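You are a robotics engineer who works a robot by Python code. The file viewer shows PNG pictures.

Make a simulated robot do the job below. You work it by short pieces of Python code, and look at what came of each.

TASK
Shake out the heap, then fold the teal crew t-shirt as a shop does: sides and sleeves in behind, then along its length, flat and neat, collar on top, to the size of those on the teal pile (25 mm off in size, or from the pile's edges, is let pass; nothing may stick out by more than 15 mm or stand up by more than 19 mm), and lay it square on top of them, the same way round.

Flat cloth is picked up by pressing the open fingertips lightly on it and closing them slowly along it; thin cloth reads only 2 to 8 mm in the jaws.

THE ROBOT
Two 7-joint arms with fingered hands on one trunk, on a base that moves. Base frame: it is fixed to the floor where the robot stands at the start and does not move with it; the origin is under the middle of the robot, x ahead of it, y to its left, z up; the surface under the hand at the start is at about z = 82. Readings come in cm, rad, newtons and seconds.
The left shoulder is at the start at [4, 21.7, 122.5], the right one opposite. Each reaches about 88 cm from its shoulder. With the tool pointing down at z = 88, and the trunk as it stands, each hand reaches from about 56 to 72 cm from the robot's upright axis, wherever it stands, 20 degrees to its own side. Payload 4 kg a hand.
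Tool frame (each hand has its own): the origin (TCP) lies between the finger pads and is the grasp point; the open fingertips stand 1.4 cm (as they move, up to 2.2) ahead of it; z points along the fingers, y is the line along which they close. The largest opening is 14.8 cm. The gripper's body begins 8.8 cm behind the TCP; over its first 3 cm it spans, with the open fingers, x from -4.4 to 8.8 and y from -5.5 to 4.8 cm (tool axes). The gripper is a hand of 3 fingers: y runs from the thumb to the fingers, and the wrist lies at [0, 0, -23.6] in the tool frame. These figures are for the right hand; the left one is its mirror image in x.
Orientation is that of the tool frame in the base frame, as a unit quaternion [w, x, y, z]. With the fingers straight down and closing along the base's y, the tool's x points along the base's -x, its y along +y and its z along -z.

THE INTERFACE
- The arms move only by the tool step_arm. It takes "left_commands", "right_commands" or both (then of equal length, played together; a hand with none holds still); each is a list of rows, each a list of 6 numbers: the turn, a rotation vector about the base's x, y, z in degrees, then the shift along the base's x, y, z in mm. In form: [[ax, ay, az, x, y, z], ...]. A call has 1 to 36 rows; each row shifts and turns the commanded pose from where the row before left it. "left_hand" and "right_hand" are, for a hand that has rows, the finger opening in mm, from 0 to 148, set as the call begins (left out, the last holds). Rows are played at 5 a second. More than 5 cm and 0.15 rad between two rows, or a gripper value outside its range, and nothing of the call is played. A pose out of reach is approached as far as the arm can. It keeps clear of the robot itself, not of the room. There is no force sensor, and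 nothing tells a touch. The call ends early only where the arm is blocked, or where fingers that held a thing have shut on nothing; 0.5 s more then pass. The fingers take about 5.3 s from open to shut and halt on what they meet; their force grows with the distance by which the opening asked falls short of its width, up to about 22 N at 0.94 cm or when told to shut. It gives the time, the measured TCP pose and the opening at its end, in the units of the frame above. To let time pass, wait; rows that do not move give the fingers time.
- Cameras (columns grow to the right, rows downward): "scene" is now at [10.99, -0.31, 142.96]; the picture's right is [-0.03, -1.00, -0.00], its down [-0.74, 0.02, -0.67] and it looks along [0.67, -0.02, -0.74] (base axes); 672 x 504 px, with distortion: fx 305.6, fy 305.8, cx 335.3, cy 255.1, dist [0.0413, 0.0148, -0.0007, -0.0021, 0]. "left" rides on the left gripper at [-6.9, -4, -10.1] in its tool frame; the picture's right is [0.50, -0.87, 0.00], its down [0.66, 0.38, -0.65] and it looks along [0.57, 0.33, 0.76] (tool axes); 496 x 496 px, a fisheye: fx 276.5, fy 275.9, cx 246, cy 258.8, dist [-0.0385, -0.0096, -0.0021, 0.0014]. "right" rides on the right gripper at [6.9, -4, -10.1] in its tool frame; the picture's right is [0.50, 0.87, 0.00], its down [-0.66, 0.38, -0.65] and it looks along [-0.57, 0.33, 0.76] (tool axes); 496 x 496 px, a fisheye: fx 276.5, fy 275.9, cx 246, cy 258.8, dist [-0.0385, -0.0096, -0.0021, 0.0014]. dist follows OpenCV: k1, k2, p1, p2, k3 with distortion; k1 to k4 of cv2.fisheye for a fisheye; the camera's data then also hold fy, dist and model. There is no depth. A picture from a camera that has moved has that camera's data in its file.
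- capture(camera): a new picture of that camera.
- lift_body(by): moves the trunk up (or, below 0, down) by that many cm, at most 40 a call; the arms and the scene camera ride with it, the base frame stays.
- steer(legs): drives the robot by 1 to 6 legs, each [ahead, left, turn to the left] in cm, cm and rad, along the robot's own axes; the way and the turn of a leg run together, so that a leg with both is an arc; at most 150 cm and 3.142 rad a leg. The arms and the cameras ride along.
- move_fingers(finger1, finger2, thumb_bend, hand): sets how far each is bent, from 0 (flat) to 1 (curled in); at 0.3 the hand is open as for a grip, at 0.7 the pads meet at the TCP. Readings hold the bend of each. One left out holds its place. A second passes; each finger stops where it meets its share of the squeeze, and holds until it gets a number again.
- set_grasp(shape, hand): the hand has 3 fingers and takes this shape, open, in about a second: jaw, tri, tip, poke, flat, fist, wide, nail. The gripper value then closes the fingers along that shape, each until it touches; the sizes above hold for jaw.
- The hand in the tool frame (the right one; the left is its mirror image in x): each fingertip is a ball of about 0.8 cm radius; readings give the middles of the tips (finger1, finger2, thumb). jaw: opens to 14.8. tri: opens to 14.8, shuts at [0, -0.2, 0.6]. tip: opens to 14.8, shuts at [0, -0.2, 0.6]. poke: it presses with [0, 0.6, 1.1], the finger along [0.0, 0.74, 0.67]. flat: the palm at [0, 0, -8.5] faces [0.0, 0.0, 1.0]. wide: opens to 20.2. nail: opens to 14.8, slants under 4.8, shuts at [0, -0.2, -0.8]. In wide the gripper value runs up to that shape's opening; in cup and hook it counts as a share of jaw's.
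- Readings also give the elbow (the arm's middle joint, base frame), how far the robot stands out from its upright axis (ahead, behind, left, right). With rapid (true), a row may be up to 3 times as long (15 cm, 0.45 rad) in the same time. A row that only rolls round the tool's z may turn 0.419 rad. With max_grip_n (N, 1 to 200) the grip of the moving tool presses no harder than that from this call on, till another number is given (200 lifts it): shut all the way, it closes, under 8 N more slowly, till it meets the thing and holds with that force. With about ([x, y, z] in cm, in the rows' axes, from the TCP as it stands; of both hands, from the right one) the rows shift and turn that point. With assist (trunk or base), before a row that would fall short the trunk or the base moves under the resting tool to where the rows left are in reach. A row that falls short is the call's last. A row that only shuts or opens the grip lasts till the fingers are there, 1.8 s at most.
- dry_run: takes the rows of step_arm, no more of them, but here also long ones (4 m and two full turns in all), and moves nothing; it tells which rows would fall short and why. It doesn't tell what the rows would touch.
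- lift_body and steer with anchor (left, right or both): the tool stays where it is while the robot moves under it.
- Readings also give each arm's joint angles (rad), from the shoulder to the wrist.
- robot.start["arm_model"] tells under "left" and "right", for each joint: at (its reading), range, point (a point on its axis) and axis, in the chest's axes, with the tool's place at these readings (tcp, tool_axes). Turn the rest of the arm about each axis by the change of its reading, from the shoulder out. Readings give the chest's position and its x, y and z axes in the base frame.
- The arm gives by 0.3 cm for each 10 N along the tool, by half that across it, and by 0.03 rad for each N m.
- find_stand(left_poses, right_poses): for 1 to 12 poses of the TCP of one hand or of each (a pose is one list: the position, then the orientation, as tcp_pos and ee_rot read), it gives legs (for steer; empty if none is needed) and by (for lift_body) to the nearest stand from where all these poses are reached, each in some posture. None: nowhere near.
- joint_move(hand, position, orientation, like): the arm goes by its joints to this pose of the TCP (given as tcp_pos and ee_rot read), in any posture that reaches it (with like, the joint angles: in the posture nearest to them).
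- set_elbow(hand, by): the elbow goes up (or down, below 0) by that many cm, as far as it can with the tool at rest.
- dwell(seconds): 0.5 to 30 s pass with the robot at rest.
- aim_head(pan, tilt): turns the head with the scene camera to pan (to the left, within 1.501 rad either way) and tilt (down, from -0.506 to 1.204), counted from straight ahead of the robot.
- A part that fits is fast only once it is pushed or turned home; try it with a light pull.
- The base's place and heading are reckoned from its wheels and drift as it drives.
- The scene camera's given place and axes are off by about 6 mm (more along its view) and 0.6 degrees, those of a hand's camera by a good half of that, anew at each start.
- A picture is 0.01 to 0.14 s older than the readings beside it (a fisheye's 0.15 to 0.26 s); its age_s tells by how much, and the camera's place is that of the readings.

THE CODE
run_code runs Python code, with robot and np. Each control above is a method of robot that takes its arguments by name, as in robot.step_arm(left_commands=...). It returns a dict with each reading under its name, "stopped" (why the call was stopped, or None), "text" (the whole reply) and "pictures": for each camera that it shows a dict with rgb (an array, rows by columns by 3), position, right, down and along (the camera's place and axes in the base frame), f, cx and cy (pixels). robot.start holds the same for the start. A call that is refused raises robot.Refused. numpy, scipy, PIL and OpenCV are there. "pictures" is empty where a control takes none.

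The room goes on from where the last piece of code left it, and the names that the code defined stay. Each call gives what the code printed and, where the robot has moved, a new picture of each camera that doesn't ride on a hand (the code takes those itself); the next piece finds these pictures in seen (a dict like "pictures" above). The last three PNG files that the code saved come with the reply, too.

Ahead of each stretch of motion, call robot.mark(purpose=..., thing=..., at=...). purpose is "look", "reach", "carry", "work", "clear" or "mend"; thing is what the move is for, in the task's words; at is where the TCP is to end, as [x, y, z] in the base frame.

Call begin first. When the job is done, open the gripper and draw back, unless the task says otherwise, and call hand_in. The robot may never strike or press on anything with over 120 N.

Request:
begin()

```text
The code runs in /workdir/runs/start0.
time_s: 0.0
left_tcp_pos: [57.64, 24.44, 114.91]
left_ee_rot: [0.0, 0.0, 1.0, 0.0]
left_grip_width: 14.8
left_shape: jaw
left_bend: [0.3, 0.3, 0.3]
left_fingertips: [[-7.16, 4.11, 0.61], [7.11, 4.06, 0.53], [0.02, -8.17, 0.56]]
left_joint angles: [1.88, 0.593, -1.592, 1.274, -2.169, 2.238, -1.672]
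left_elbow: [34.4, 39.6, 132.2]
right_tcp_pos: [47.0, -29.09, 109.55]
right_ee_rot: [0.001, 0.0, 1.0, 0.001]
right_grip_width: 14.8
right_shape: jaw
right_bend: [0.3, 0.3, 0.3]
right_fingertips: [[7.09, 4.04, 0.58], [-7.12, 4.1, 0.63], [0.0, -8.23, 0.59]]
right_joint angles: [1.763, 0.929, -1.485, 1.838, -2.178, 2.204, 1.724]
right_elbow: [27.8, -49.1, 127.4]
trunk travel left (down, up): [-39.6, 11.0]
robot x, y, heading: [0.27, -0.12, 0.002]
stands out: [67.0, 28.0, 46.0, 56.0]
chest position: [0.59, -0.05, 122.44]
chest axes: [[1.0, 0.0, -0.0048], [0.0, 1.0, 0.0004], [0.0048, -0.0004, 1.0]]
head pan, tilt: [-0.03, 0.831]
at 0 s; pictures: scene
```

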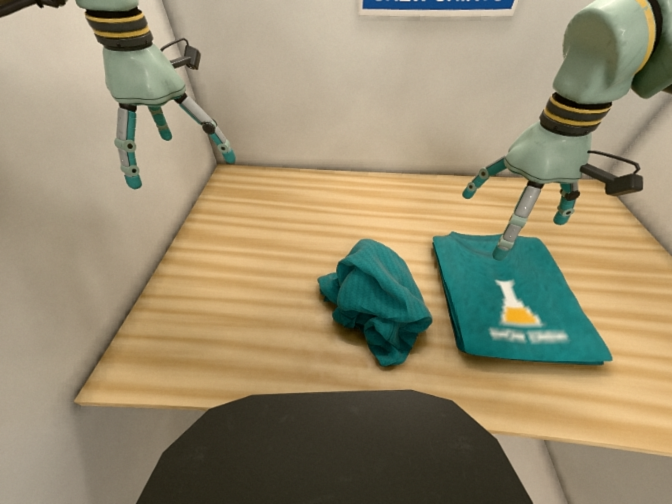

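```python
import numpy as np, cv2, json
from PIL import Image
s=robot.start
print(s.keys())
print({k:v for k,v in s.items() if k not in('pictures','text')})
for k,v in s['pictures'].items():
    print(k,{a:b for a,b in v.items() if a!='rgb'})
def save(p,name,sc=2):
    im=p['rgb'] if isinstance(p,dict) else p
    im=cv2.resize(im,None,fx=sc,fy=sc,interpolation=cv2.INTER_CUBIC)
    Image.fromarray(im).save(name)
P0={}
for c in ['scene','left','right']:
    r=robot.capture(camera=c)
    P0[c]=r['pictures'][c]
    print({a:b for a,b in P0[c].items() if a!='rgb'})
    save(P0[c],c+'0.png')
```

```text
dict_keys(['stopped', 'text', 'time_s', 'left_tcp_pos', 'left_ee_rot', 'left_grip_width', 'left_shape', 'left_bend', 'left_fingertips', 'left_joint angles', 'left_elbow', 'right_tcp_pos', 'right_ee_rot', 'right_grip_width', 'right_shape', 'right_bend', 'right_fingertips', 'right_joint angles', 'right_elbow', 'trunk travel left (down, up)', 'robot x, y, heading', 'stands out', 'chest position', 'chest axes', 'head pan, tilt', 'pictures', 'arm_model'])
{'stopped': None, 'time_s': 0.0, 'left_tcp_pos': [57.64, 24.44, 114.91], 'left_ee_rot': [0.0, 0.0, 1.0, 0.0], 'left_grip_width': 14.8, 'left_shape': 'jaw', 'left_bend': [0.3, 0.3, 0.3], 'left_fingertips': [[-7.16, 4.11, 0.61], [7.11, 4.06, 0.53], [0.02, -8.17, 0.56]], 'left_joint angles': [1.88, 0.593, -1.592, 1.274, -2.169, 2.238, -1.672], 'left_elbow': [34.4, 39.6, 132.2], 'right_tcp_pos': [47.0, -29.09, 109.55], 'right_ee_rot': [0.001, 0.0, 1.0, 0.001], 'right_grip_width': 14.8, 'right_shape': 'jaw', 'right_bend': [0.3, 0.3, 0.3], 'right_fingertips': [[7.09, 4.04, 0.58], [-7.12, 4.1, 0.63], [0.0, -8.23, 0.59]], 'right_joint angles': [1.763, 0.929, -1.485, 1.838, -2.178, 2.204, 1.724], 'right_elbow': [27.8, -49.1, 127.4], 'trunk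 travel left (down, up)': [-39.6, 11.0], 'robot x, y, heading': [0.27, -0.12, 0.002], 'stands out': [67.0, 28.0, 46.0, 56.0], 'chest position': [0.59, -0.05, 122.44], 'chest axes': [[1.0, 0.0, -0.0048], [0.0, 1.0, 0.0004], [0.0048, -0.0004, 1.0]], 'head pan, tilt': [-0.03, 0.831], 'arm_model': {'left': {'at': [1.88007, 0.59428, -1.59191, 1.27339, -2.17032, 2.23838, -1.67237], 'range': [[-1.15192, 2.96706], [-0.40143, 2.56563], [-2.56563, 2.56563], [0.03491, 2.51327], [-2.86234, 2.86234], [-2.86234, 2.86234], [-3.00197, 3.00197]], 'point': [[3.42, 14.69, 0.09], [3.42, 21.71, 0.09], [12.05, 27.84, 2.89], [33.82, 39.67, 9.89], [42.24, 36.42, 12.46], [56.33, 24.56, 16.64], [56.38, 24.56, 11.14]], 'axis': [[0.0, -1.0, 0.0004], [-0.3089, 0.0004, 0.9511], [-0.7881, -0.5599, -0.2557], [0.2976, 0.0171, -0.9545], [-0.7461, 0.6279, -0.2214], [-0.0928, 0.862, 0.4984], [-0.0089, 0.0011, 1.0]], 'slides': [False, False, False, False, False, False, False], 'tcp': [56.54, 24.54, -6.93], 'tool_axes': [[-1.0, -0.0006, -0.0089], [-0.0006, 1.0, -0.0011], [0.0089, -0.0011, -1.0]]}, 'right': {'at': [1.76296, 0.92782, -1.48475, 1.83801, -2.17765, 2.2047, 1.72369], 'range': [[-1.15192, 2.96706], [-0.40143, 2.56563], [-2.56563, 2.56563], [0.03491, 2.51327], [-2.86234, 2.86234], [-2.86234, 2.86234], [-3.00197, 3.00197]], 'point': [[3.42, -14.59, 0.11], [3.42, -21.61, 0.11], [9.86, -30.37, 1.4], [27.19, -49.04, 5.12], [34.68, -43.88, 7.44], [45.69, -29.01, 11.22], [45.75, -29.0, 5.72]], 'axis': [[0.0, -1.0, 0.0004], [0.1956, -0.0004, -0.9807], [0.5881, -0.8002, 0.1176], [-0.2623, -0.0511, 0.9636], [0.5827, 0.7876, 0.2004], [-0.1261, 0.856, -0.5014], [0.0109, 0.0002, -0.9999]], 'slides': [False, False, False, False, False, False, False], 'tcp': [45.95, -29.0, -12.34], 'tool_axes': [[-0.9999, 0.0004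, -0.0109], [0.0004, 1.0, 0.0002], [0.0109, 0.0002, -0.9999]]}}}
scene {'position': array([ 10.99,  -0.31, 142.96]), 'right': array([-3.040e-02, -9.995e-01, -3.000e-04]), 'down': array([-0.7416,  0.0227, -0.6705]), 'along': array([ 0.6702, -0.0202, -0.7419]), 'f': 305.6, 'cx': 335.3, 'cy': 255.1, 'fy': 305.8, 'dist': array([ 0.0413,  0.0148, -0.0007, -0.0021,  0.    ]), 'model': 'radial', 'age_s': 0.126}
right {'position': array([ 40.08, -32.98, 119.64]), 'right': array([-0.499 ,  0.8666,  0.0009]), 'down': array([0.6556, 0.3768, 0.6545]), 'along': array([ 0.5669,  0.3272, -0.7561]), 'f': 276.5, 'cx': 246.0, 'cy': 258.8, 'fy': 275.9, 'dist': array([-0.0385, -0.0096, -0.0021,  0.0014]), 'model': 'fisheye', 'age_s': 0.234}
left {'position': array([ 64.7 ,  20.44, 124.89]), 'right': array([-5.000e-01, -8.661e-01,  8.000e-04]), 'down': array([-0.6541,  0.3783,  0.6551]), 'along': array([-0.5676,  0.3269, -0.7556]), 'f': 276.5, 'cx': 246.0, 'cy': 258.8, 'fy': 275.9, 'dist': array([-0.0385, -0.0096, -0.0021,  0.0014]), 'model': 'fisheye', 'age_s': 0.231}
{'position': array([ 10.99,  -0.31, 142.96]), 'right': array([-3.040e-02, -9.995e-01, -3.000e-04]), 'down': array([-0.7416,  0.0227, -0.6705]), 'along': array([ 0.6702, -0.0202, -0.7419]), 'f': 305.6, 'cx': 335.3, 'cy': 255.1, 'fy': 305.8, 'dist': array([ 0.0413,  0.0148, -0.0007, -0.0021,  0.    ]), 'model': 'radial', 'age_s': 0.126}
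{'position': array([ 64.7 ,  20.44, 124.89]), 'right': array([-5.000e-01, -8.661e-01,  8.000e-04]), 'down': array([-0.6541,  0.3783,  0.6551]), 'along': array([-0.5676,  0.3269, -0.7556]), 'f': 276.5, 'cx': 246.0, 'cy': 258.8, 'fy': 275.9, 'dist': array([-0.0385, -0.0096, -0.0021,  0.0014]), 'model': 'fisheye', 'age_s': 0.231}
{'position': array([ 40.08, -32.98, 119.64]), 'right': array([-0.499 ,  0.8666,  0.0009]), 'down': array([0.6556, 0.3768, 0.6545]), 'along': array([ 0.5669,  0.3272, -0.7561]), 'f': 276.5, 'cx': 246.0, 'cy': 258.8, 'fy': 275.9, 'dist': array([-0.0385, -0.0096, -0.0021,  0.0014]), 'model': 'fisheye', 'age_s': 0.234}
at 0 s; pictures: scene0.png, left0.png, right0.png
```

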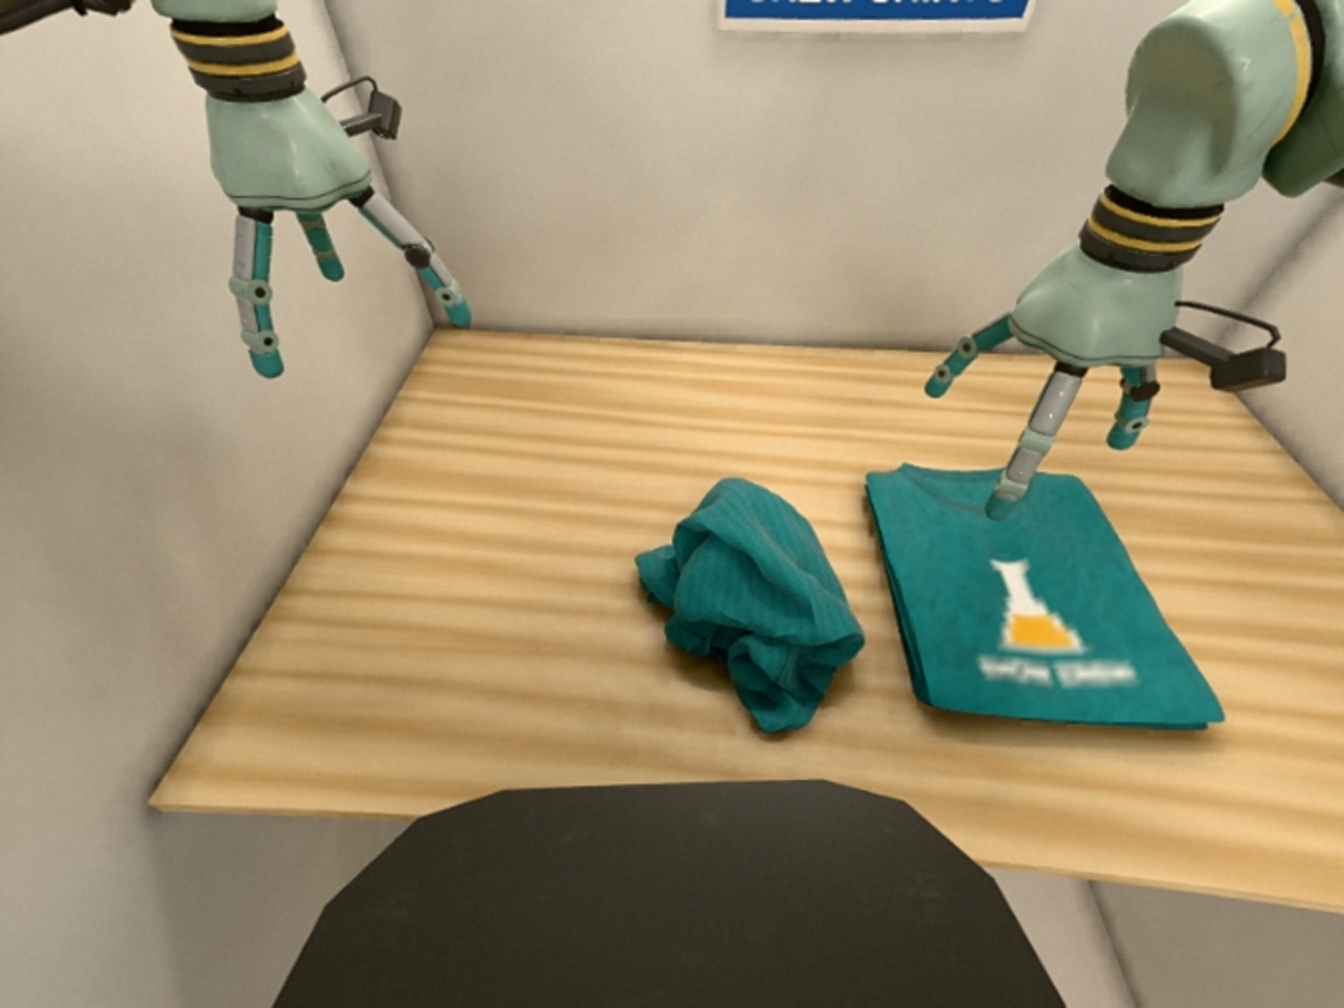

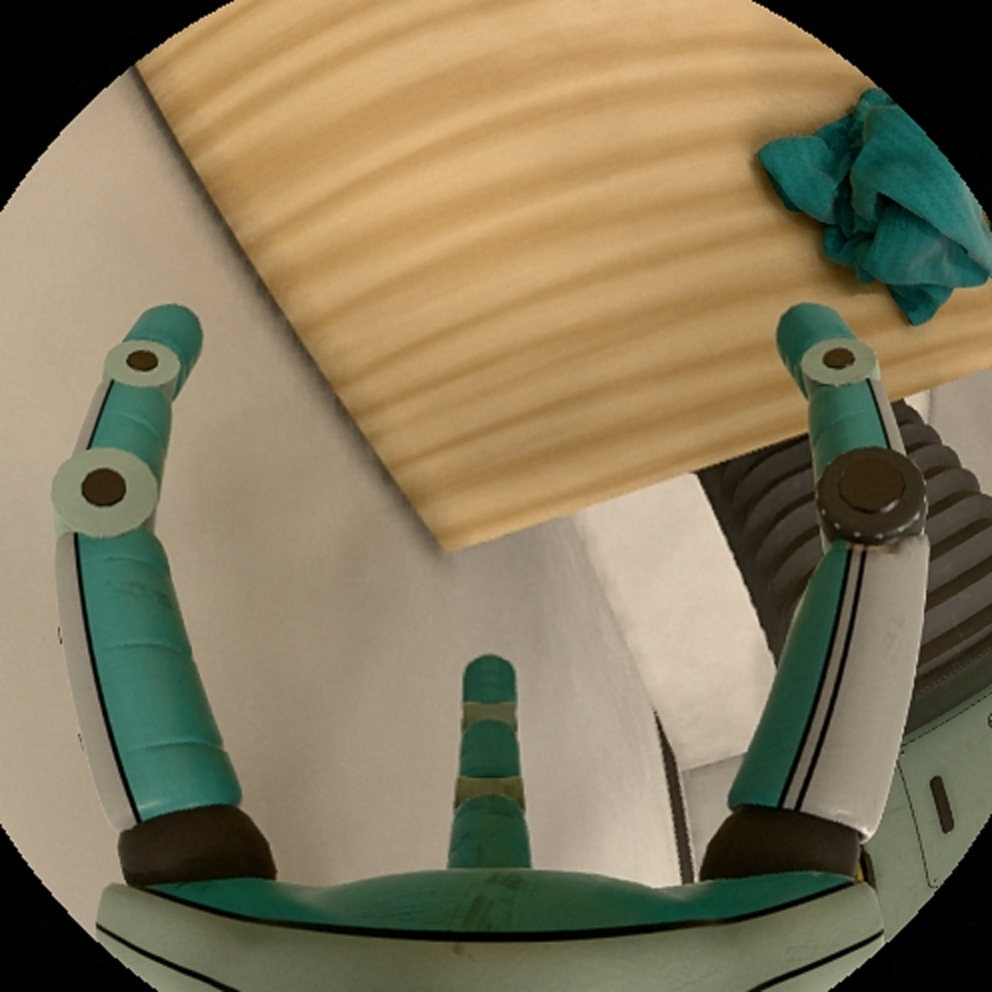

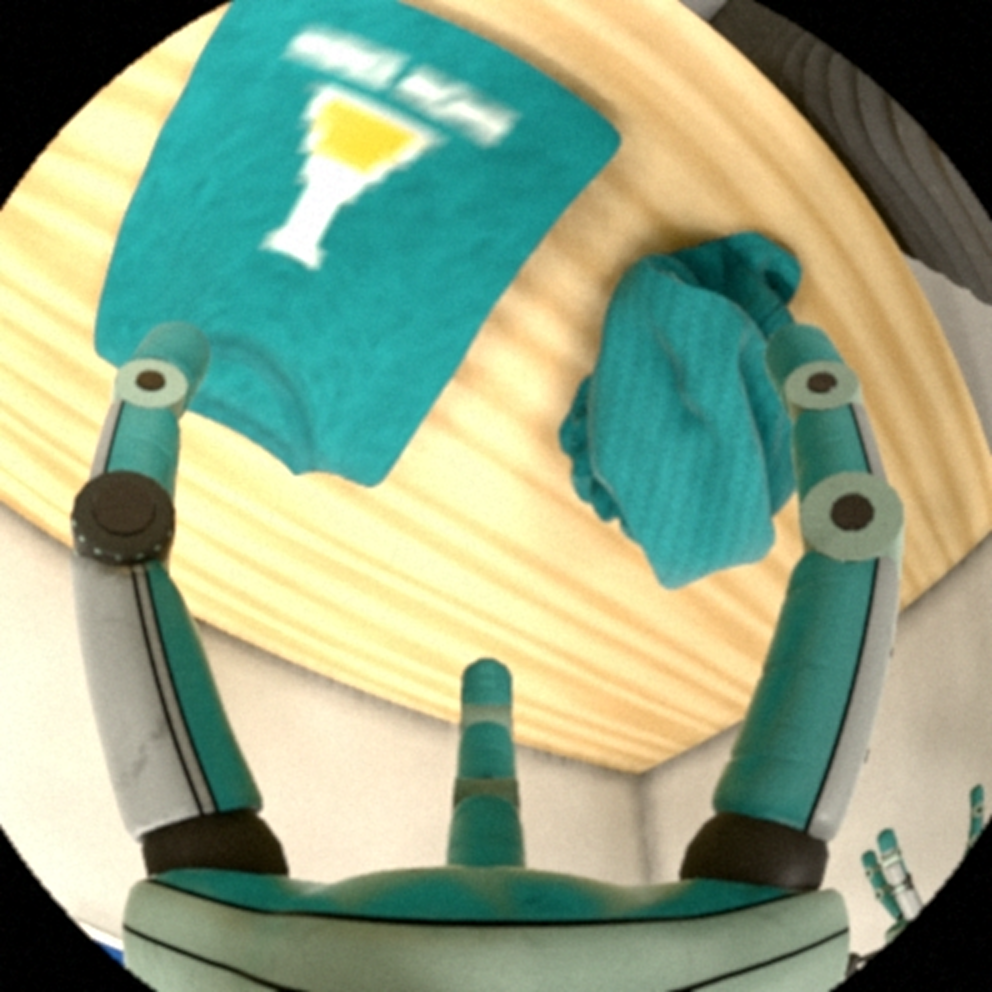

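```python
from scipy.spatial.transform import Rotation as Rot
def K(p): return np.array([[p['f'],0,p['cx']],[0,p['fy'],p['cy']],[0,0,1.]])
def Rm(p): return np.array([p['right'],p['down'],p['along']])
def ray(p,uv):
    uv=np.array(uv,float).reshape(-1,1,2)
    if p['model']=='fisheye': n=cv2.fisheye.undistortPoints(uv,K(p),np.array(p['dist'],float))
    else: n=cv2.undistortPoints(uv,K(p),np.array(p['dist'],float))
    n=n.reshape(-1,2); d=np.c_[n,np.ones(len(n))]@Rm(p)
    return d/np.linalg.norm(d,axis=1,keepdims=True)
def bp(p,uv,z=82.):
    d=ray(p,uv); o=np.array(p['position']); t=(z-o[2])/d[:,2]
    return o+d*t[:,None]
def proj(p,X):
    X=np.array(X,float).reshape(-1,3); c=(X-np.array(p['position']))@Rm(p).T
    if p['model']=='fisheye':
        r=np.hypot(c[:,0],c[:,1]); th=np.arctan2(r,c[:,2]); k=p['dist']
        td=th*(1+k[0]*th**2+k[1]*th**4+k[2]*th**6+k[3]*th**8)
        s=td/np.maximum(r,1e-9); u=c[:,0]*s*p['f']+p['cx']; v=c[:,1]*s*p['fy']+p['cy']
        bad=th>1.2
    else:
        x=c[:,0]/c[:,2]; y=c[:,1]/c[:,2]; k1,k2,p1,p2,k3=p['dist']; r2=x*x+y*y
        f=1+k1*r2+k2*r2**2+k3*r2**3
        u=(x*f+2*p1*x*y+p2*(r2+2*x*x))*p['f']+p['cx']; v=(y*f+p1*(r2+2*y*y)+2*p2*x*y)*p['fy']+p['cy']
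        bad=c[:,2]<=0
    u[bad]=-1e4; v[bad]=-1e4
    return np.c_[u,v]
def tri(obs):
    A=np.zeros((3,3)); b=np.zeros(3); ds=[]
    for p,uv in obs:
        d=ray(p,uv)[0]; o=np.array(p['position']); M=np.eye(3)-np.outer(d,d); A+=M; b+=M@o; ds.append((M,o))
    X=np.linalg.solve(A,b)
    return X,[round(float(np.linalg.norm(M@(X-o))),2) for M,o in ds]
def ortho(p,z=82.,xr=(20,115),yr=(-75,65),s=8,name=None,grid=10):
    xs=np.arange(xr[1],xr[0],-1/s); ys=np.arange(yr[1],yr[0],-1/s)
    Y,X=np.meshgrid(ys,xs); uv=proj(p,np.c_[X.ravel(),Y.ravel(),np.full(X.size,z)]).reshape(X.shape+(2,)).astype(np.float32)
    im=cv2.remap(p['rgb'],uv[...,0],uv[...,1],cv2.INTER_CUBIC)
    if grid:
        ov=im.copy()
        for x in range(int(np.ceil(xr[0]/grid)*grid),int(xr[1])+1,grid):
            r=int((xr[1]-x)*s); cv2.line(ov,(0,r),(im.shape[1],r),(255,255,255),1)
        for y in range(int(np.ceil(yr[0]/grid)*grid),int(yr[1])+1,grid):
            c=int((yr[1]-y)*s); cv2.line(ov,(c,0),(c,im.shape[0]),(255,255,255),1)
        im=cv2.addWeighted(im,.7,ov,.3,0)
        for x in range(int(np.ceil(xr[0]/grid)*grid),int(xr[1])+1,grid):
            cv2.putText(im,str(x),(2,int((xr[1]-x)*s)-2),0,.45,(255,0,0),1)
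        for y in range(int(np.ceil(yr[0]/grid)*grid),int(yr[1])+1,grid):
            cv2.putText(im,str(y),(int((yr[1]-y)*s)+2,12),0,.45,(255,0,0),1)
    if name: Image.fromarray(im).save(name)
    return im
S,L,R=P0['scene'],P0['left'],P0['right']
print('table near-left corner',tri([(S,[74.5,401.5]),(L,[222,276])]))
print('table far-left corner',tri([(S,[217,164]),(R,[319.5,386])]))
print('pile far-left',tri([(S,[433,237]),(R,[189,242.5])]))
print('pile collar left',tri([(S,[452.5,231.5]),(R,[148.5,236.5])]))
print('pile near-left',tri([(S,[464,351]),(R,[310,68])]))
print('pile far-right',tri([(S,[539,238]),(R,[48,175])]))
print('flask top L',tri([(S,[496,281]),(R,[159,133])]))
print(bp(S,[[611,359.5],[672,456],[490,430],[74.5,401.5],[217,164],[605,185]],82))
ortho(S,82,name='o.png',yr=(-95,65));
```

```text
table near-left corner (array([31.42306665, 45.57808912, 82.83850384]), [0.06, 0.06])
table far-left corner (array([110.54605417,  39.17311267,  81.7655268 ]), [0.81, 0.81])
pile far-left (array([ 67.08396613, -27.69051021,  86.37247316]), [0.46, 0.46])
pile collar left (array([ 70.1707715 , -33.99648502,  85.22337953]), [0.46, 0.46])
pile near-left (array([ 36.37177004, -26.38549313,  85.88989856]), [0.35, 0.35])
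pile far-right (array([ 64.08158371, -52.67706554,  88.4521483 ]), [0.27, 0.27])
flask top L (array([ 52.32581108, -38.17209254,  86.99728558]), [0.17, 0.17])
[[ 36.36549767 -56.03682419  82.        ]
 [ 20.98335281 -54.7283754   82.        ]
 [ 24.14547118 -27.74046592  82.        ]
 [ 31.71249468  46.29141273  82.        ]
 [111.72271807  39.40657323  82.        ]
 [ 93.83386602 -90.24483545  82.        ]]
at 0 s; pictures: o.png
```

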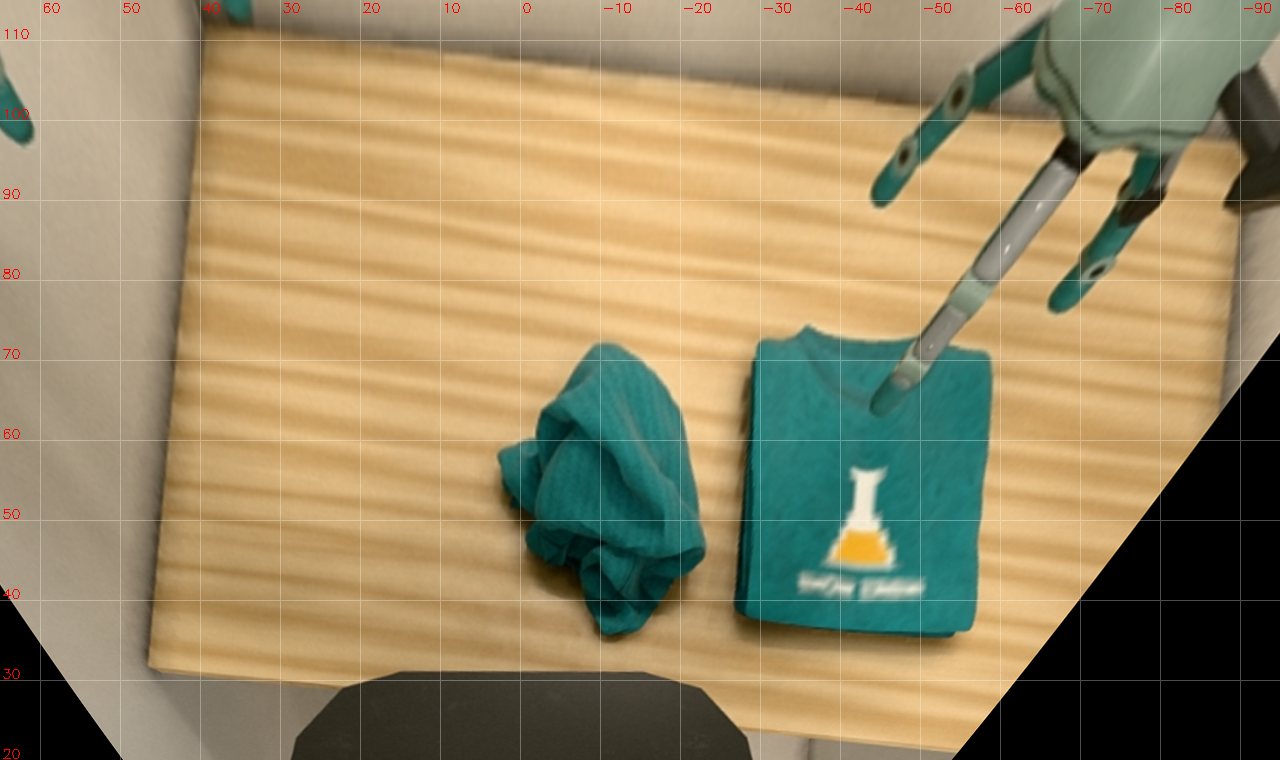

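```python
def crop(p,box,name,sc=6,gam=0.75):
    im=p['rgb'][box[1]:box[3],box[0]:box[2]].astype(np.float32)/255
    im=cv2.resize(im,None,fx=sc,fy=sc,interpolation=cv2.INTER_CUBIC).clip(0,1)**gam
    Image.fromarray((im*255).astype(np.uint8)).save(name)
crop(S,(300,225,450,380),'c1.png',7)
crop(L,(365,30,496,175),'c2.png',7)
crop(R,(265,100,420,305),'c3.png',5,1.2)
cur=np.array(s['right_tcp_pos'])
for tgt in [(55,-12,90),(45,-12,84),(35,-12,84),(35,-30,84),(65,-12,84),(70,-20,84),(55,10,84)]:
    d=(np.array(tgt)-cur)*10
    r=robot.dry_run(right_commands=[[0,0,0,*d]])
    print(tgt,r['text'])
print(r.keys())
```

```text
(55, -12, 90) every row is in reach
right fingertips at the last pose, as now bent (base frame): [[47.8, -7.8, 89.5], [62.0, -7.9, 89.6], [54.9, -20.2, 89.5]]
(45, -12, 84) every row is in reach
right fingertips at the last pose, as now bent (base frame): [[37.8, -7.8, 83.5], [52.0, -7.9, 83.6], [44.9, -20.2, 83.5]]
(35, -12, 84) every row is in reach
right fingertips at the last pose, as now bent (base frame): [[27.8, -7.8, 83.5], [42.0, -7.9, 83.6], [34.9, -20.2, 83.5]]
(35, -30, 84) every row is in reach
right fingertips at the last pose, as now bent (base frame): [[27.8, -25.8, 83.5], [42.0, -25.9, 83.6], [34.9, -38.2, 83.5]]
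(65, -12, 84) every row is in reach
right fingertips at the last pose, as now bent (base frame): [[57.8, -7.8, 83.5], [72.0, -7.9, 83.6], [64.9, -20.2, 83.5]]
(70, -20, 84) right hand would fall short: row 1 (row 1: the arm is stretched; short by 3.7 cm and 0.0 rad; no clear posture reaches the last pose from here; it does with the base 10.0 cm ahead and 0.0 to the left; it does with the tool turned by [0.0, -0.524, 0.0] rad about the base axes; with assist the robot looks for a place from which the rows are in reach)
right fingertips at the last pose, as now bent (base frame): [[62.8, -15.8, 83.5], [77.0, -15.9, 83.6], [69.9, -28.2, 83.5]]
(55, 10, 84) every row is in reach
right fingertips at the last pose, as now bent (base frame): [[47.8, 14.2, 83.5], [62.0, 14.1, 83.6], [54.9, 1.8, 83.5]]
dict_keys(['stopped', 'text', 'every row is in reach', 'right fingertips at the last pose, as now bent (base frame)', 'pictures'])
at 0 s; pictures: scene, c1.png, c2.png, c3.png
```

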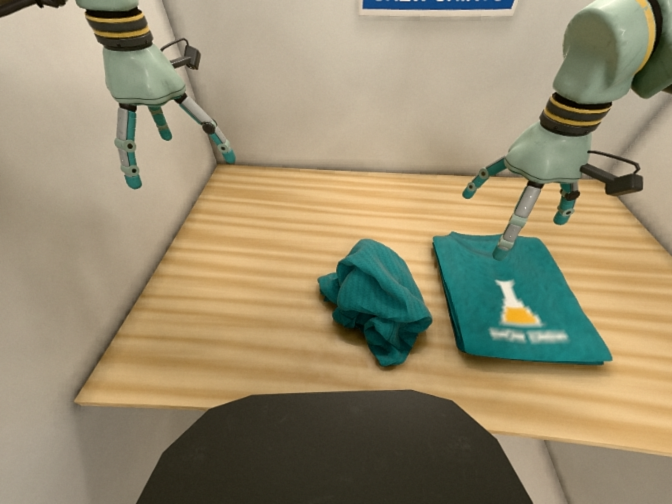

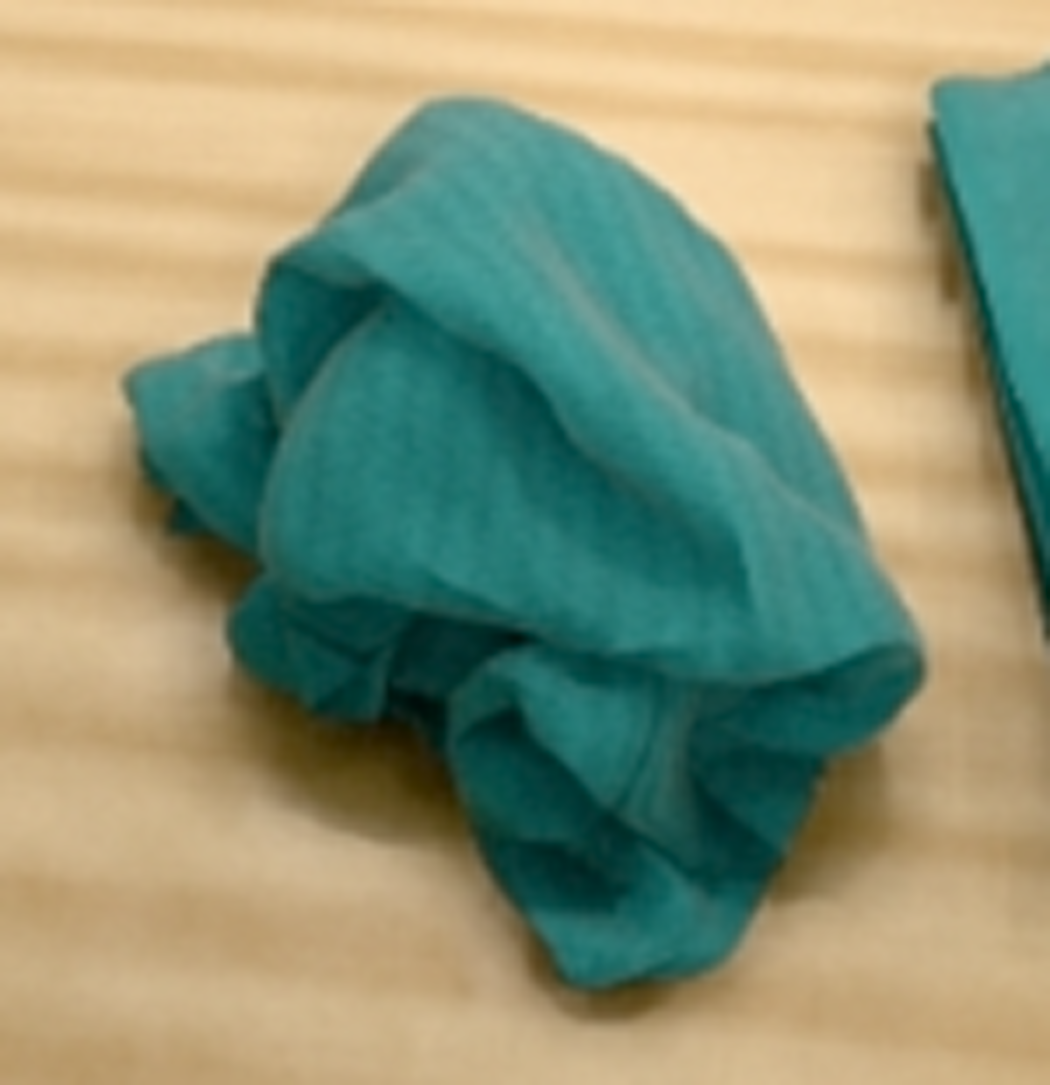

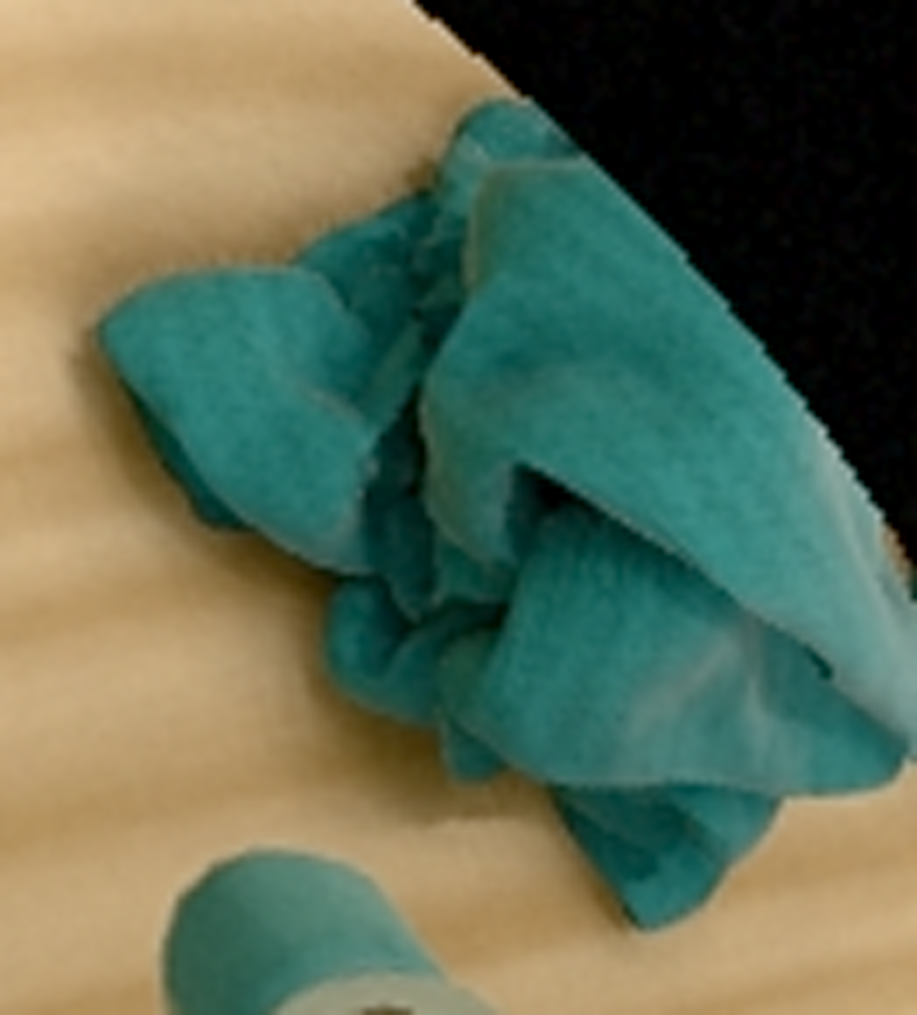

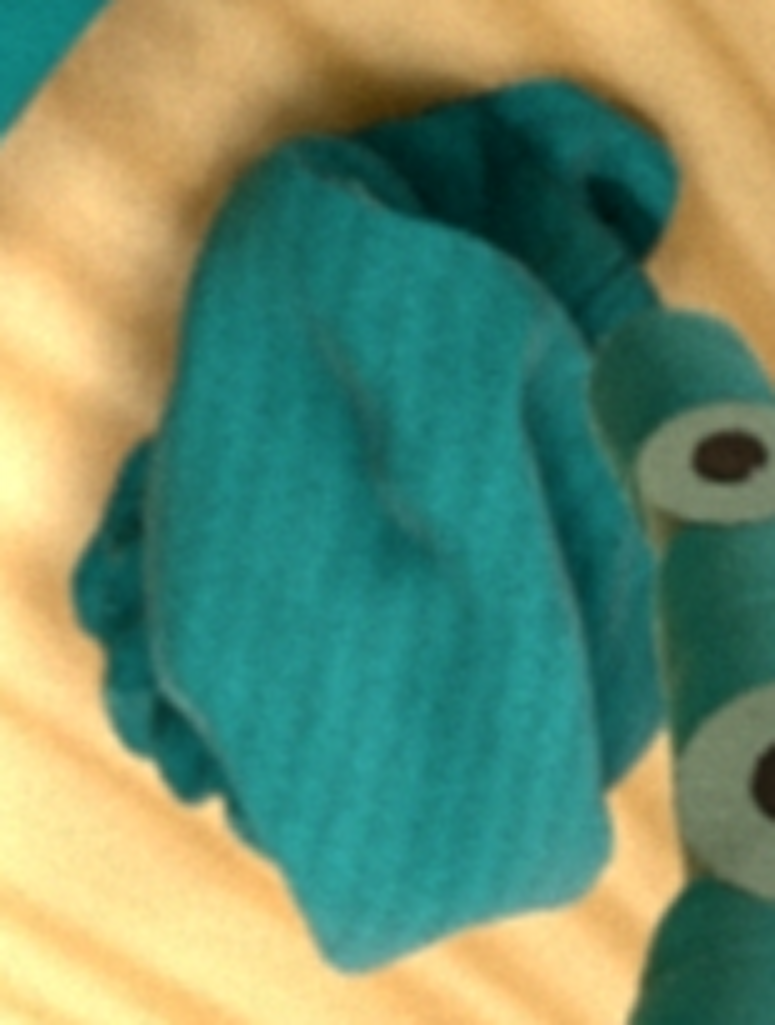

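```python
from scipy.optimize import least_squares
AM=s['arm_model']
def fk(h,q):
    m=AM[h]; Rr=np.eye(3); t=np.zeros(3); pts=[]
    for i in range(7):
        a=np.array(m['axis'][i]); a=a/np.linalg.norm(a); p=np.array(m['point'][i])
        pts.append(Rr@p+t)
        Ri=Rot.from_rotvec(a*(q[i]-m['at'][i])).as_matrix()
        t=Rr@(p-Ri@p)+t; Rr=Rr@Ri
    return Rr@np.array(m['tcp'])+t, Rr@np.array(m['tool_axes']).T, np.array(pts)
for h in ['left','right']:
    p,Rt,pts=fk(h,s[h+'_joint angles']); C=np.array(s['chest axes']).T
    print(C@p+s['chest position'],s[h+'_tcp_pos'],(pts@C.T+s['chest position']).round(1).tolist())
# trunk silhouettes
for p,uvs in [(L,[(348,236),(370,285),(388,335),(455,203),(480,235),(452,372)]),(R,[(356,13),(400,75),(430,108),(470,140)])]:
    for uv in uvs:
        d=ray(p,uv)[0]; o=np.array(p['position']); t=-(o[:2]@d[:2])/(d[:2]@d[:2]); X=o+t*d
        print(uv,X.round(1),np.hypot(*X[:2]).round(1))
def c1(u,v): return (300+u/7,225+v/7)
def c2(u,v): return (365+u/7,30+v/7)
def c3(u,v): return (265+u/5,100+v/5)
print('left tip',tri([(S,c1(125,380)),(L,c2(98,330))]))
print('near tip',tri([(S,c1(585,985)),(L,c2(645,925))]))
print('right fold',tri([(S,c1(920,660)),(R,c3(295,145))]))
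print('ridge end',tri([(S,c1(275,265)),(L,c2(480,170)),(R,c3(600,880))]))
print('band',tri([(S,c1(640,760)),(R,c3(610,290))]))
print('near tip',tri([(S,c1(585,985)),(R,c3(670,160))]))
print('near tip2',tri([(S,c1(720,960)),(R,c3(560,82))]))
```

```text
[ 57.0783294   24.39997611 115.24034337] [57.64, 24.44, 114.91] [[4.0, 14.6, 122.5], [4.0, 21.7, 122.5], [12.7, 27.8, 125.3], [34.5, 39.6, 132.2], [42.9, 36.3, 134.7], [57.0, 24.4, 138.8], [57.0, 24.4, 133.3]]
[ 46.4907357  -29.09728782 109.86063675] [47.0, -29.09, 109.55] [[4.0, -14.6, 122.5], [4.0, -21.7, 122.5], [10.4, -30.4, 123.8], [27.8, -49.1, 127.4], [35.3, -44.0, 129.7], [46.3, -29.1, 133.4], [46.4, -29.1, 127.9]]
(348, 236) [-1.  16.3 49.2] 16.4
(370, 285) [-1.  16.2 73.5] 16.3
(388, 335) [-1.  16.4 91.4] 16.5
(455, 203) [ 12.5 -17.3  70.6] 21.4
(480, 235) [ 11.8 -16.8  84.4] 20.5
(452, 372) [ -1.    3.9 108.5] 4.0
(356, 13) [ -5.6 -12.6  15.5] 13.8
(400, 75) [10.9  7.8 34.3] 13.4
(430, 108) [18.8  9.4 57.1] 21.1
(470, 140) [21.9  9.4 76.3] 23.8
left tip (array([55.69518969,  2.70937484, 84.82740112]), [0.23, 0.23])
near tip (array([ 34.8486814 , -10.24411988,  83.68813287]), [0.31, 0.31])
right fold (array([ 42.14001163, -21.06628466,  87.84912115]), [0.47, 0.47])
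ridge end (array([55.3799085 , -2.54301925, 92.5330961 ]), [0.86, 3.57, 2.94])
band (array([ 39.52297273, -12.15535096,  88.13245473]), [0.03, 0.03])
near tip (array([ 34.96908541, -10.48341118,  83.84573978]), [0.02, 0.02])
near tip2 (array([ 35.61978755, -14.54933524,  83.4434737 ]), [0.12, 0.12])
at 0 s; pictures: none, as the robot has not moved
```

```python
ST=dict(s)
def upd(r):
    for k,v in r.items():
        if k not in('pictures','text'): ST[k]=v
    return r
def show(r=None):
    r=r or ST
    for k in ['stopped','time_s','left_tcp_pos','left_ee_rot','left_grip_width','left_elbow','right_tcp_pos','right_ee_rot','right_grip_width','right_elbow','robot x, y, heading','chest position','stands out']:
        if k in r: print(k,r[k],end='; ')
    print()
def cap(c): return robot.capture(camera=c)['pictures'][c]
robot.mark(purpose='reach',thing='teal t-shirt heap',at=[39,-12,86])
r=upd(robot.steer(legs=[[-0.4,-9,-0.098]])); print(r['text'])
S1=cap('scene'); R1=cap('right'); L1=cap('left')
crop(S1,(220,215,400,380),'c1.png',6)
save(R1,'r.png'); save(L1,'l.png')
```

```text
time_s: 2.0
left_tcp_pos: [58.98, 9.89, 114.84]
left_ee_rot: [-0.001, 0.048, 0.999, -0.001]
left_grip_width: 14.8
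left_shape: jaw
left_bend: [0.3, 0.3, 0.3]
left_fingertips: [[-7.16, 4.11, 0.61], [7.11, 4.06, 0.53], [0.02, -8.17, 0.56]]
left_joint angles: [1.88, 0.595, -1.593, 1.271, -2.169, 2.238, -1.676]
left_elbow: [37.3, 27.0, 132.2]
right_tcp_pos: [43.12, -42.38, 109.58]
right_ee_rot: [0.0, 0.048, 0.999, 0.0]
right_grip_width: 14.8
right_shape: jaw
right_bend: [0.3, 0.3, 0.3]
right_fingertips: [[7.09, 4.04, 0.58], [-7.12, 4.1, 0.63], [0.0, -8.23, 0.59]]
right_joint angles: [1.763, 0.927, -1.484, 1.84, -2.176, 2.206, 1.724]
right_elbow: [22.1, -60.6, 127.4]
trunk travel left (down, up): [-39.6, 11.0]
robot x, y, heading: [-0.94, -9.1, -0.095]
stands out: [67.0, 28.0, 47.0, 56.0]
chest position: [-0.22, -9.02, 122.44]
chest axes: [[0.9953, -0.0969, -0.0048], [0.0969, 0.9953, -0.001], [0.0049, 0.0006, 1.0]]
head pan, tilt: [-0.03, 0.831]
at 2 s; pictures: scene, c1.png, r.png, l.png
```

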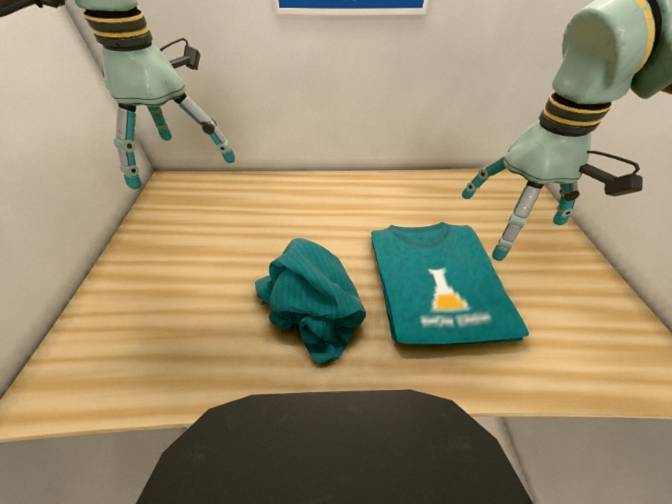

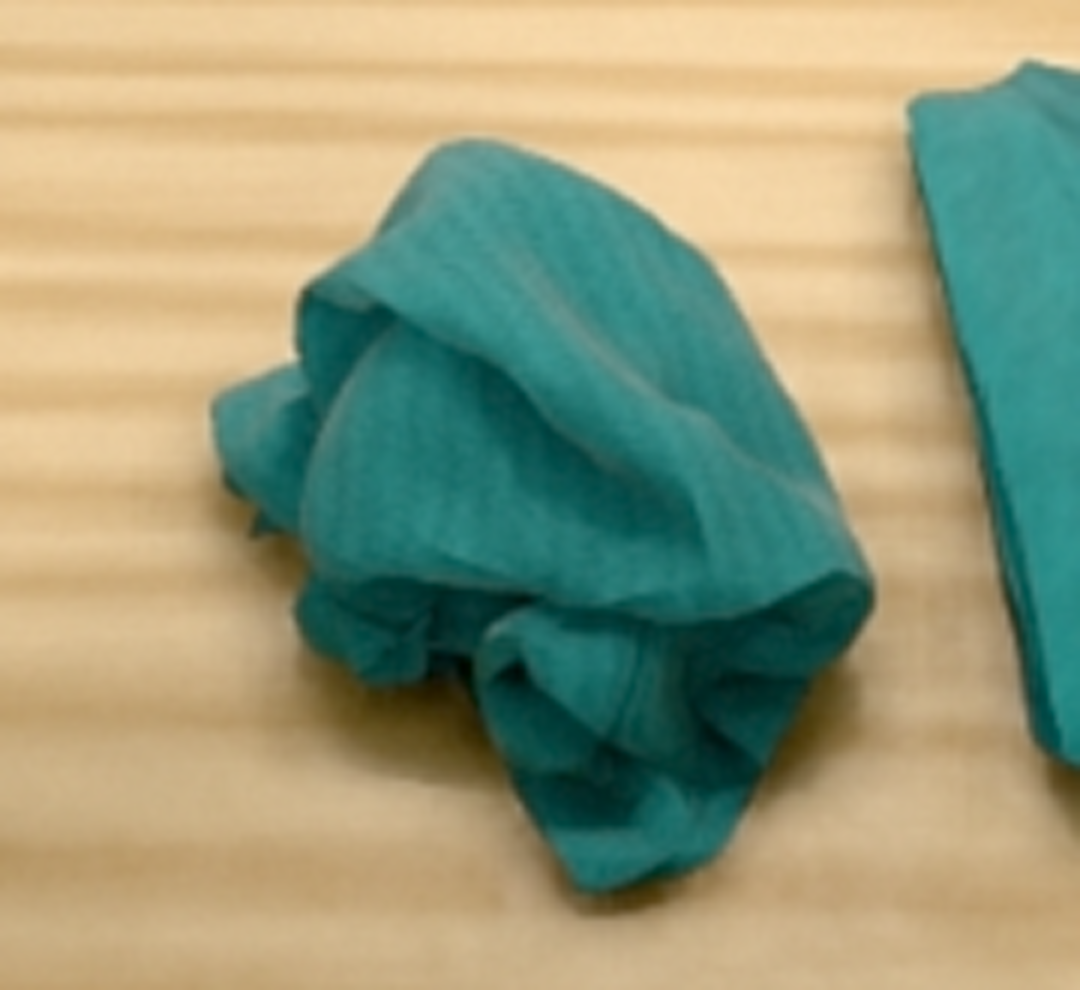

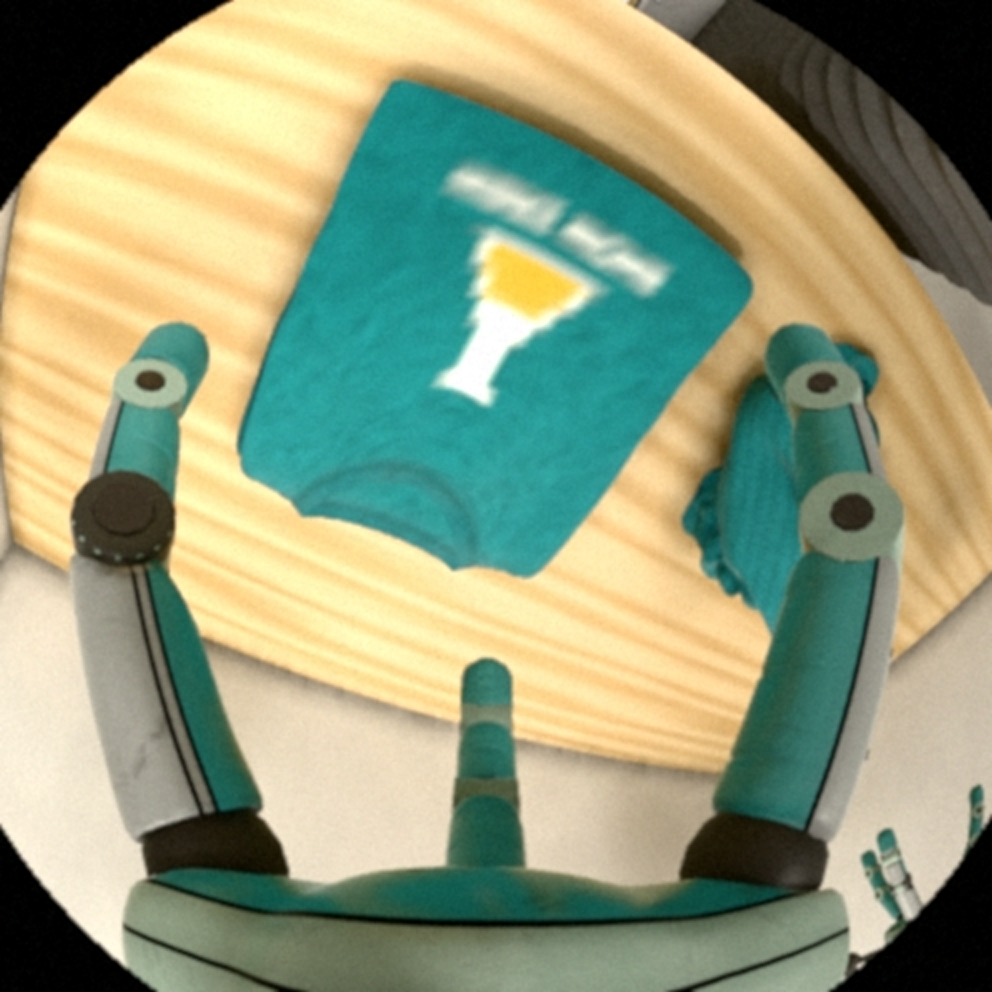

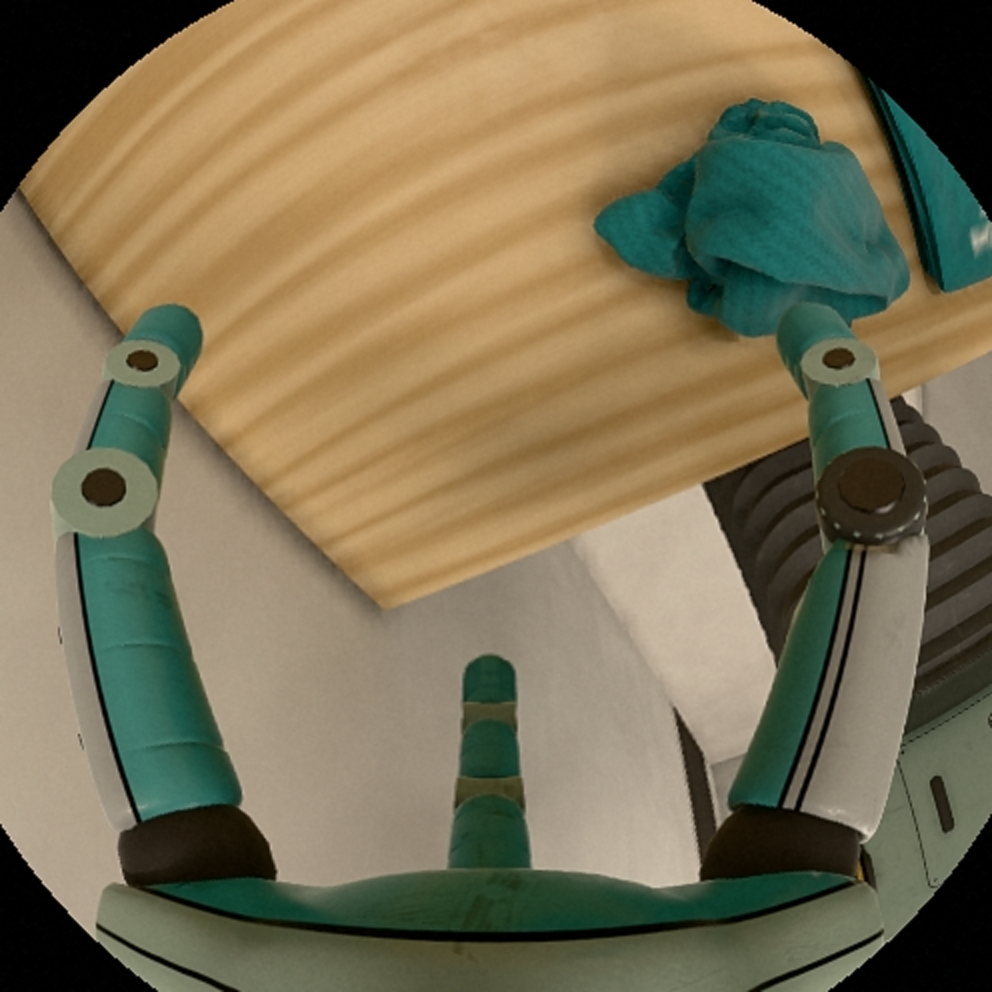

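```python
A0=-0.096
RT=Rot.from_rotvec([0,0,A0]).as_matrix()   # table -> base
def toT(v): return RT.T@np.array(v,float)
def toB(v): return RT@np.array(v,float)
def camT(p):
    q=dict(p)
    for k in ['position','right','down','along']: q[k]=toT(p[k])
    return q
def cap(c): return camT(robot.capture(camera=c)['pictures'][c])
S0,L0,R0,S1,L1,R1=[camT(p) for p in (S,L,R,S1,L1,R1)]
crop(S1,(360,210,540,355),'c1.png',7)
crop(R1,(105,25,390,300),'c2.png',4,1.0)
print('collar L',tri([(S0,[452.5,231.5]),(R0,[148.5,236.5]),(R1,[227.5,285]),(S1,[391.5,225])]))
print('collar R',tri([(R1,[151,258]),(S1,[443,222.5])]))
print('far L',tri([(S0,[433,237]),(R0,[189,242.5]),(R1,[266,288]),(S1,[371.5,232])]))
print('far R',tri([(S0,[539,238]),(R1,[121,234]),(S1,[469,225.5])]))
print('near R',tri([(S0,[611.5,359.5]),(R1,[197,40]),(S1,[528.5,334.5])]))
print('near L',tri([(S0,[464,351]),(R0,[310,68]),(R1,[376,142]),(S1,[397,341.5])]))
print('flask',tri([(S0,[496,281]),(R0,[159,133]),(R1,[247,202]),(S1,[428,269.5])]))
print('table corner',tri([(S0,[74.5,401.5]),(L0,[222,276]),(L1,[192,304.5])]))
print('table corner',tri([(S0,[217,164]),(R0,[319.5,386]),(S1,[155,170])]))
def c1(u,v): return (220+u/6,215+v/6)
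print('band',tri([(S0,(300+640/7,225+760/7)),(S1,c1(622,700)),(R0,c3(610,290))]))
print('tip',tri([(S0,(300+585/7,225+985/7)),(S1,c1(592,890)),(R0,c3(670,160))]))
print('lobe',tri([(S0,(300+500/7,225+660/7)),(S1,c1(520,612))]))
print(bp(S1,[[0,441],[180,426],[480,416],[672,416]],82))
ortho(S1,86,xr=(25,85),yr=(-65,15),s=14,name='o.png',grid=5);
```

```text
collar L (array([ 72.89983704, -26.95300361,  85.60065024]), [0.32, 0.61, 0.27, 0.53])
collar R (array([ 73.76760185, -41.2724423 ,  85.61792006]), [0.27, 0.27])
far L (array([ 69.44151482, -21.01755329,  86.46312783]), [0.37, 0.57, 0.32, 0.52])
far R (array([ 70.54295253, -47.26398072,  86.98578312]), [0.15, 0.58, 0.55])
near R (array([ 39.45995071, -48.58893522,  86.49480023]), [0.14, 0.01, 0.15])
near L (array([ 38.76979912, -22.67791191,  85.99821046]), [0.25, 0.46, 0.03, 0.21])
flask (array([ 55.69360646, -32.77139421,  87.28166584]), [0.05, 0.34, 0.16, 0.45])
table corner (array([26.92381391, 48.40646021, 82.74739911]), [0.09, 0.06, 0.09])
table corner (array([106.56147641,  49.72164243,  82.00538589]), [0.47, 1.16, 0.71])
band (array([40.4924088 , -8.15614278, 88.00432644]), [0.19, 0.22, 0.05])
tip (array([35.83114345, -6.98930675, 83.82295722]), [0.11, 0.16, 0.06])
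lobe (array([43.61672038, -4.48932392, 88.04195952]), [0.16, 0.16])
[[ 26.60431897  45.16104651  82.        ]
 [ 26.58642424  17.36867438  82.        ]
 [ 26.36357504 -35.87436226  82.        ]
 [ 26.65831579 -68.45111538  82.        ]]
at 2 s; pictures: c1.png, c2.png, o.png
```

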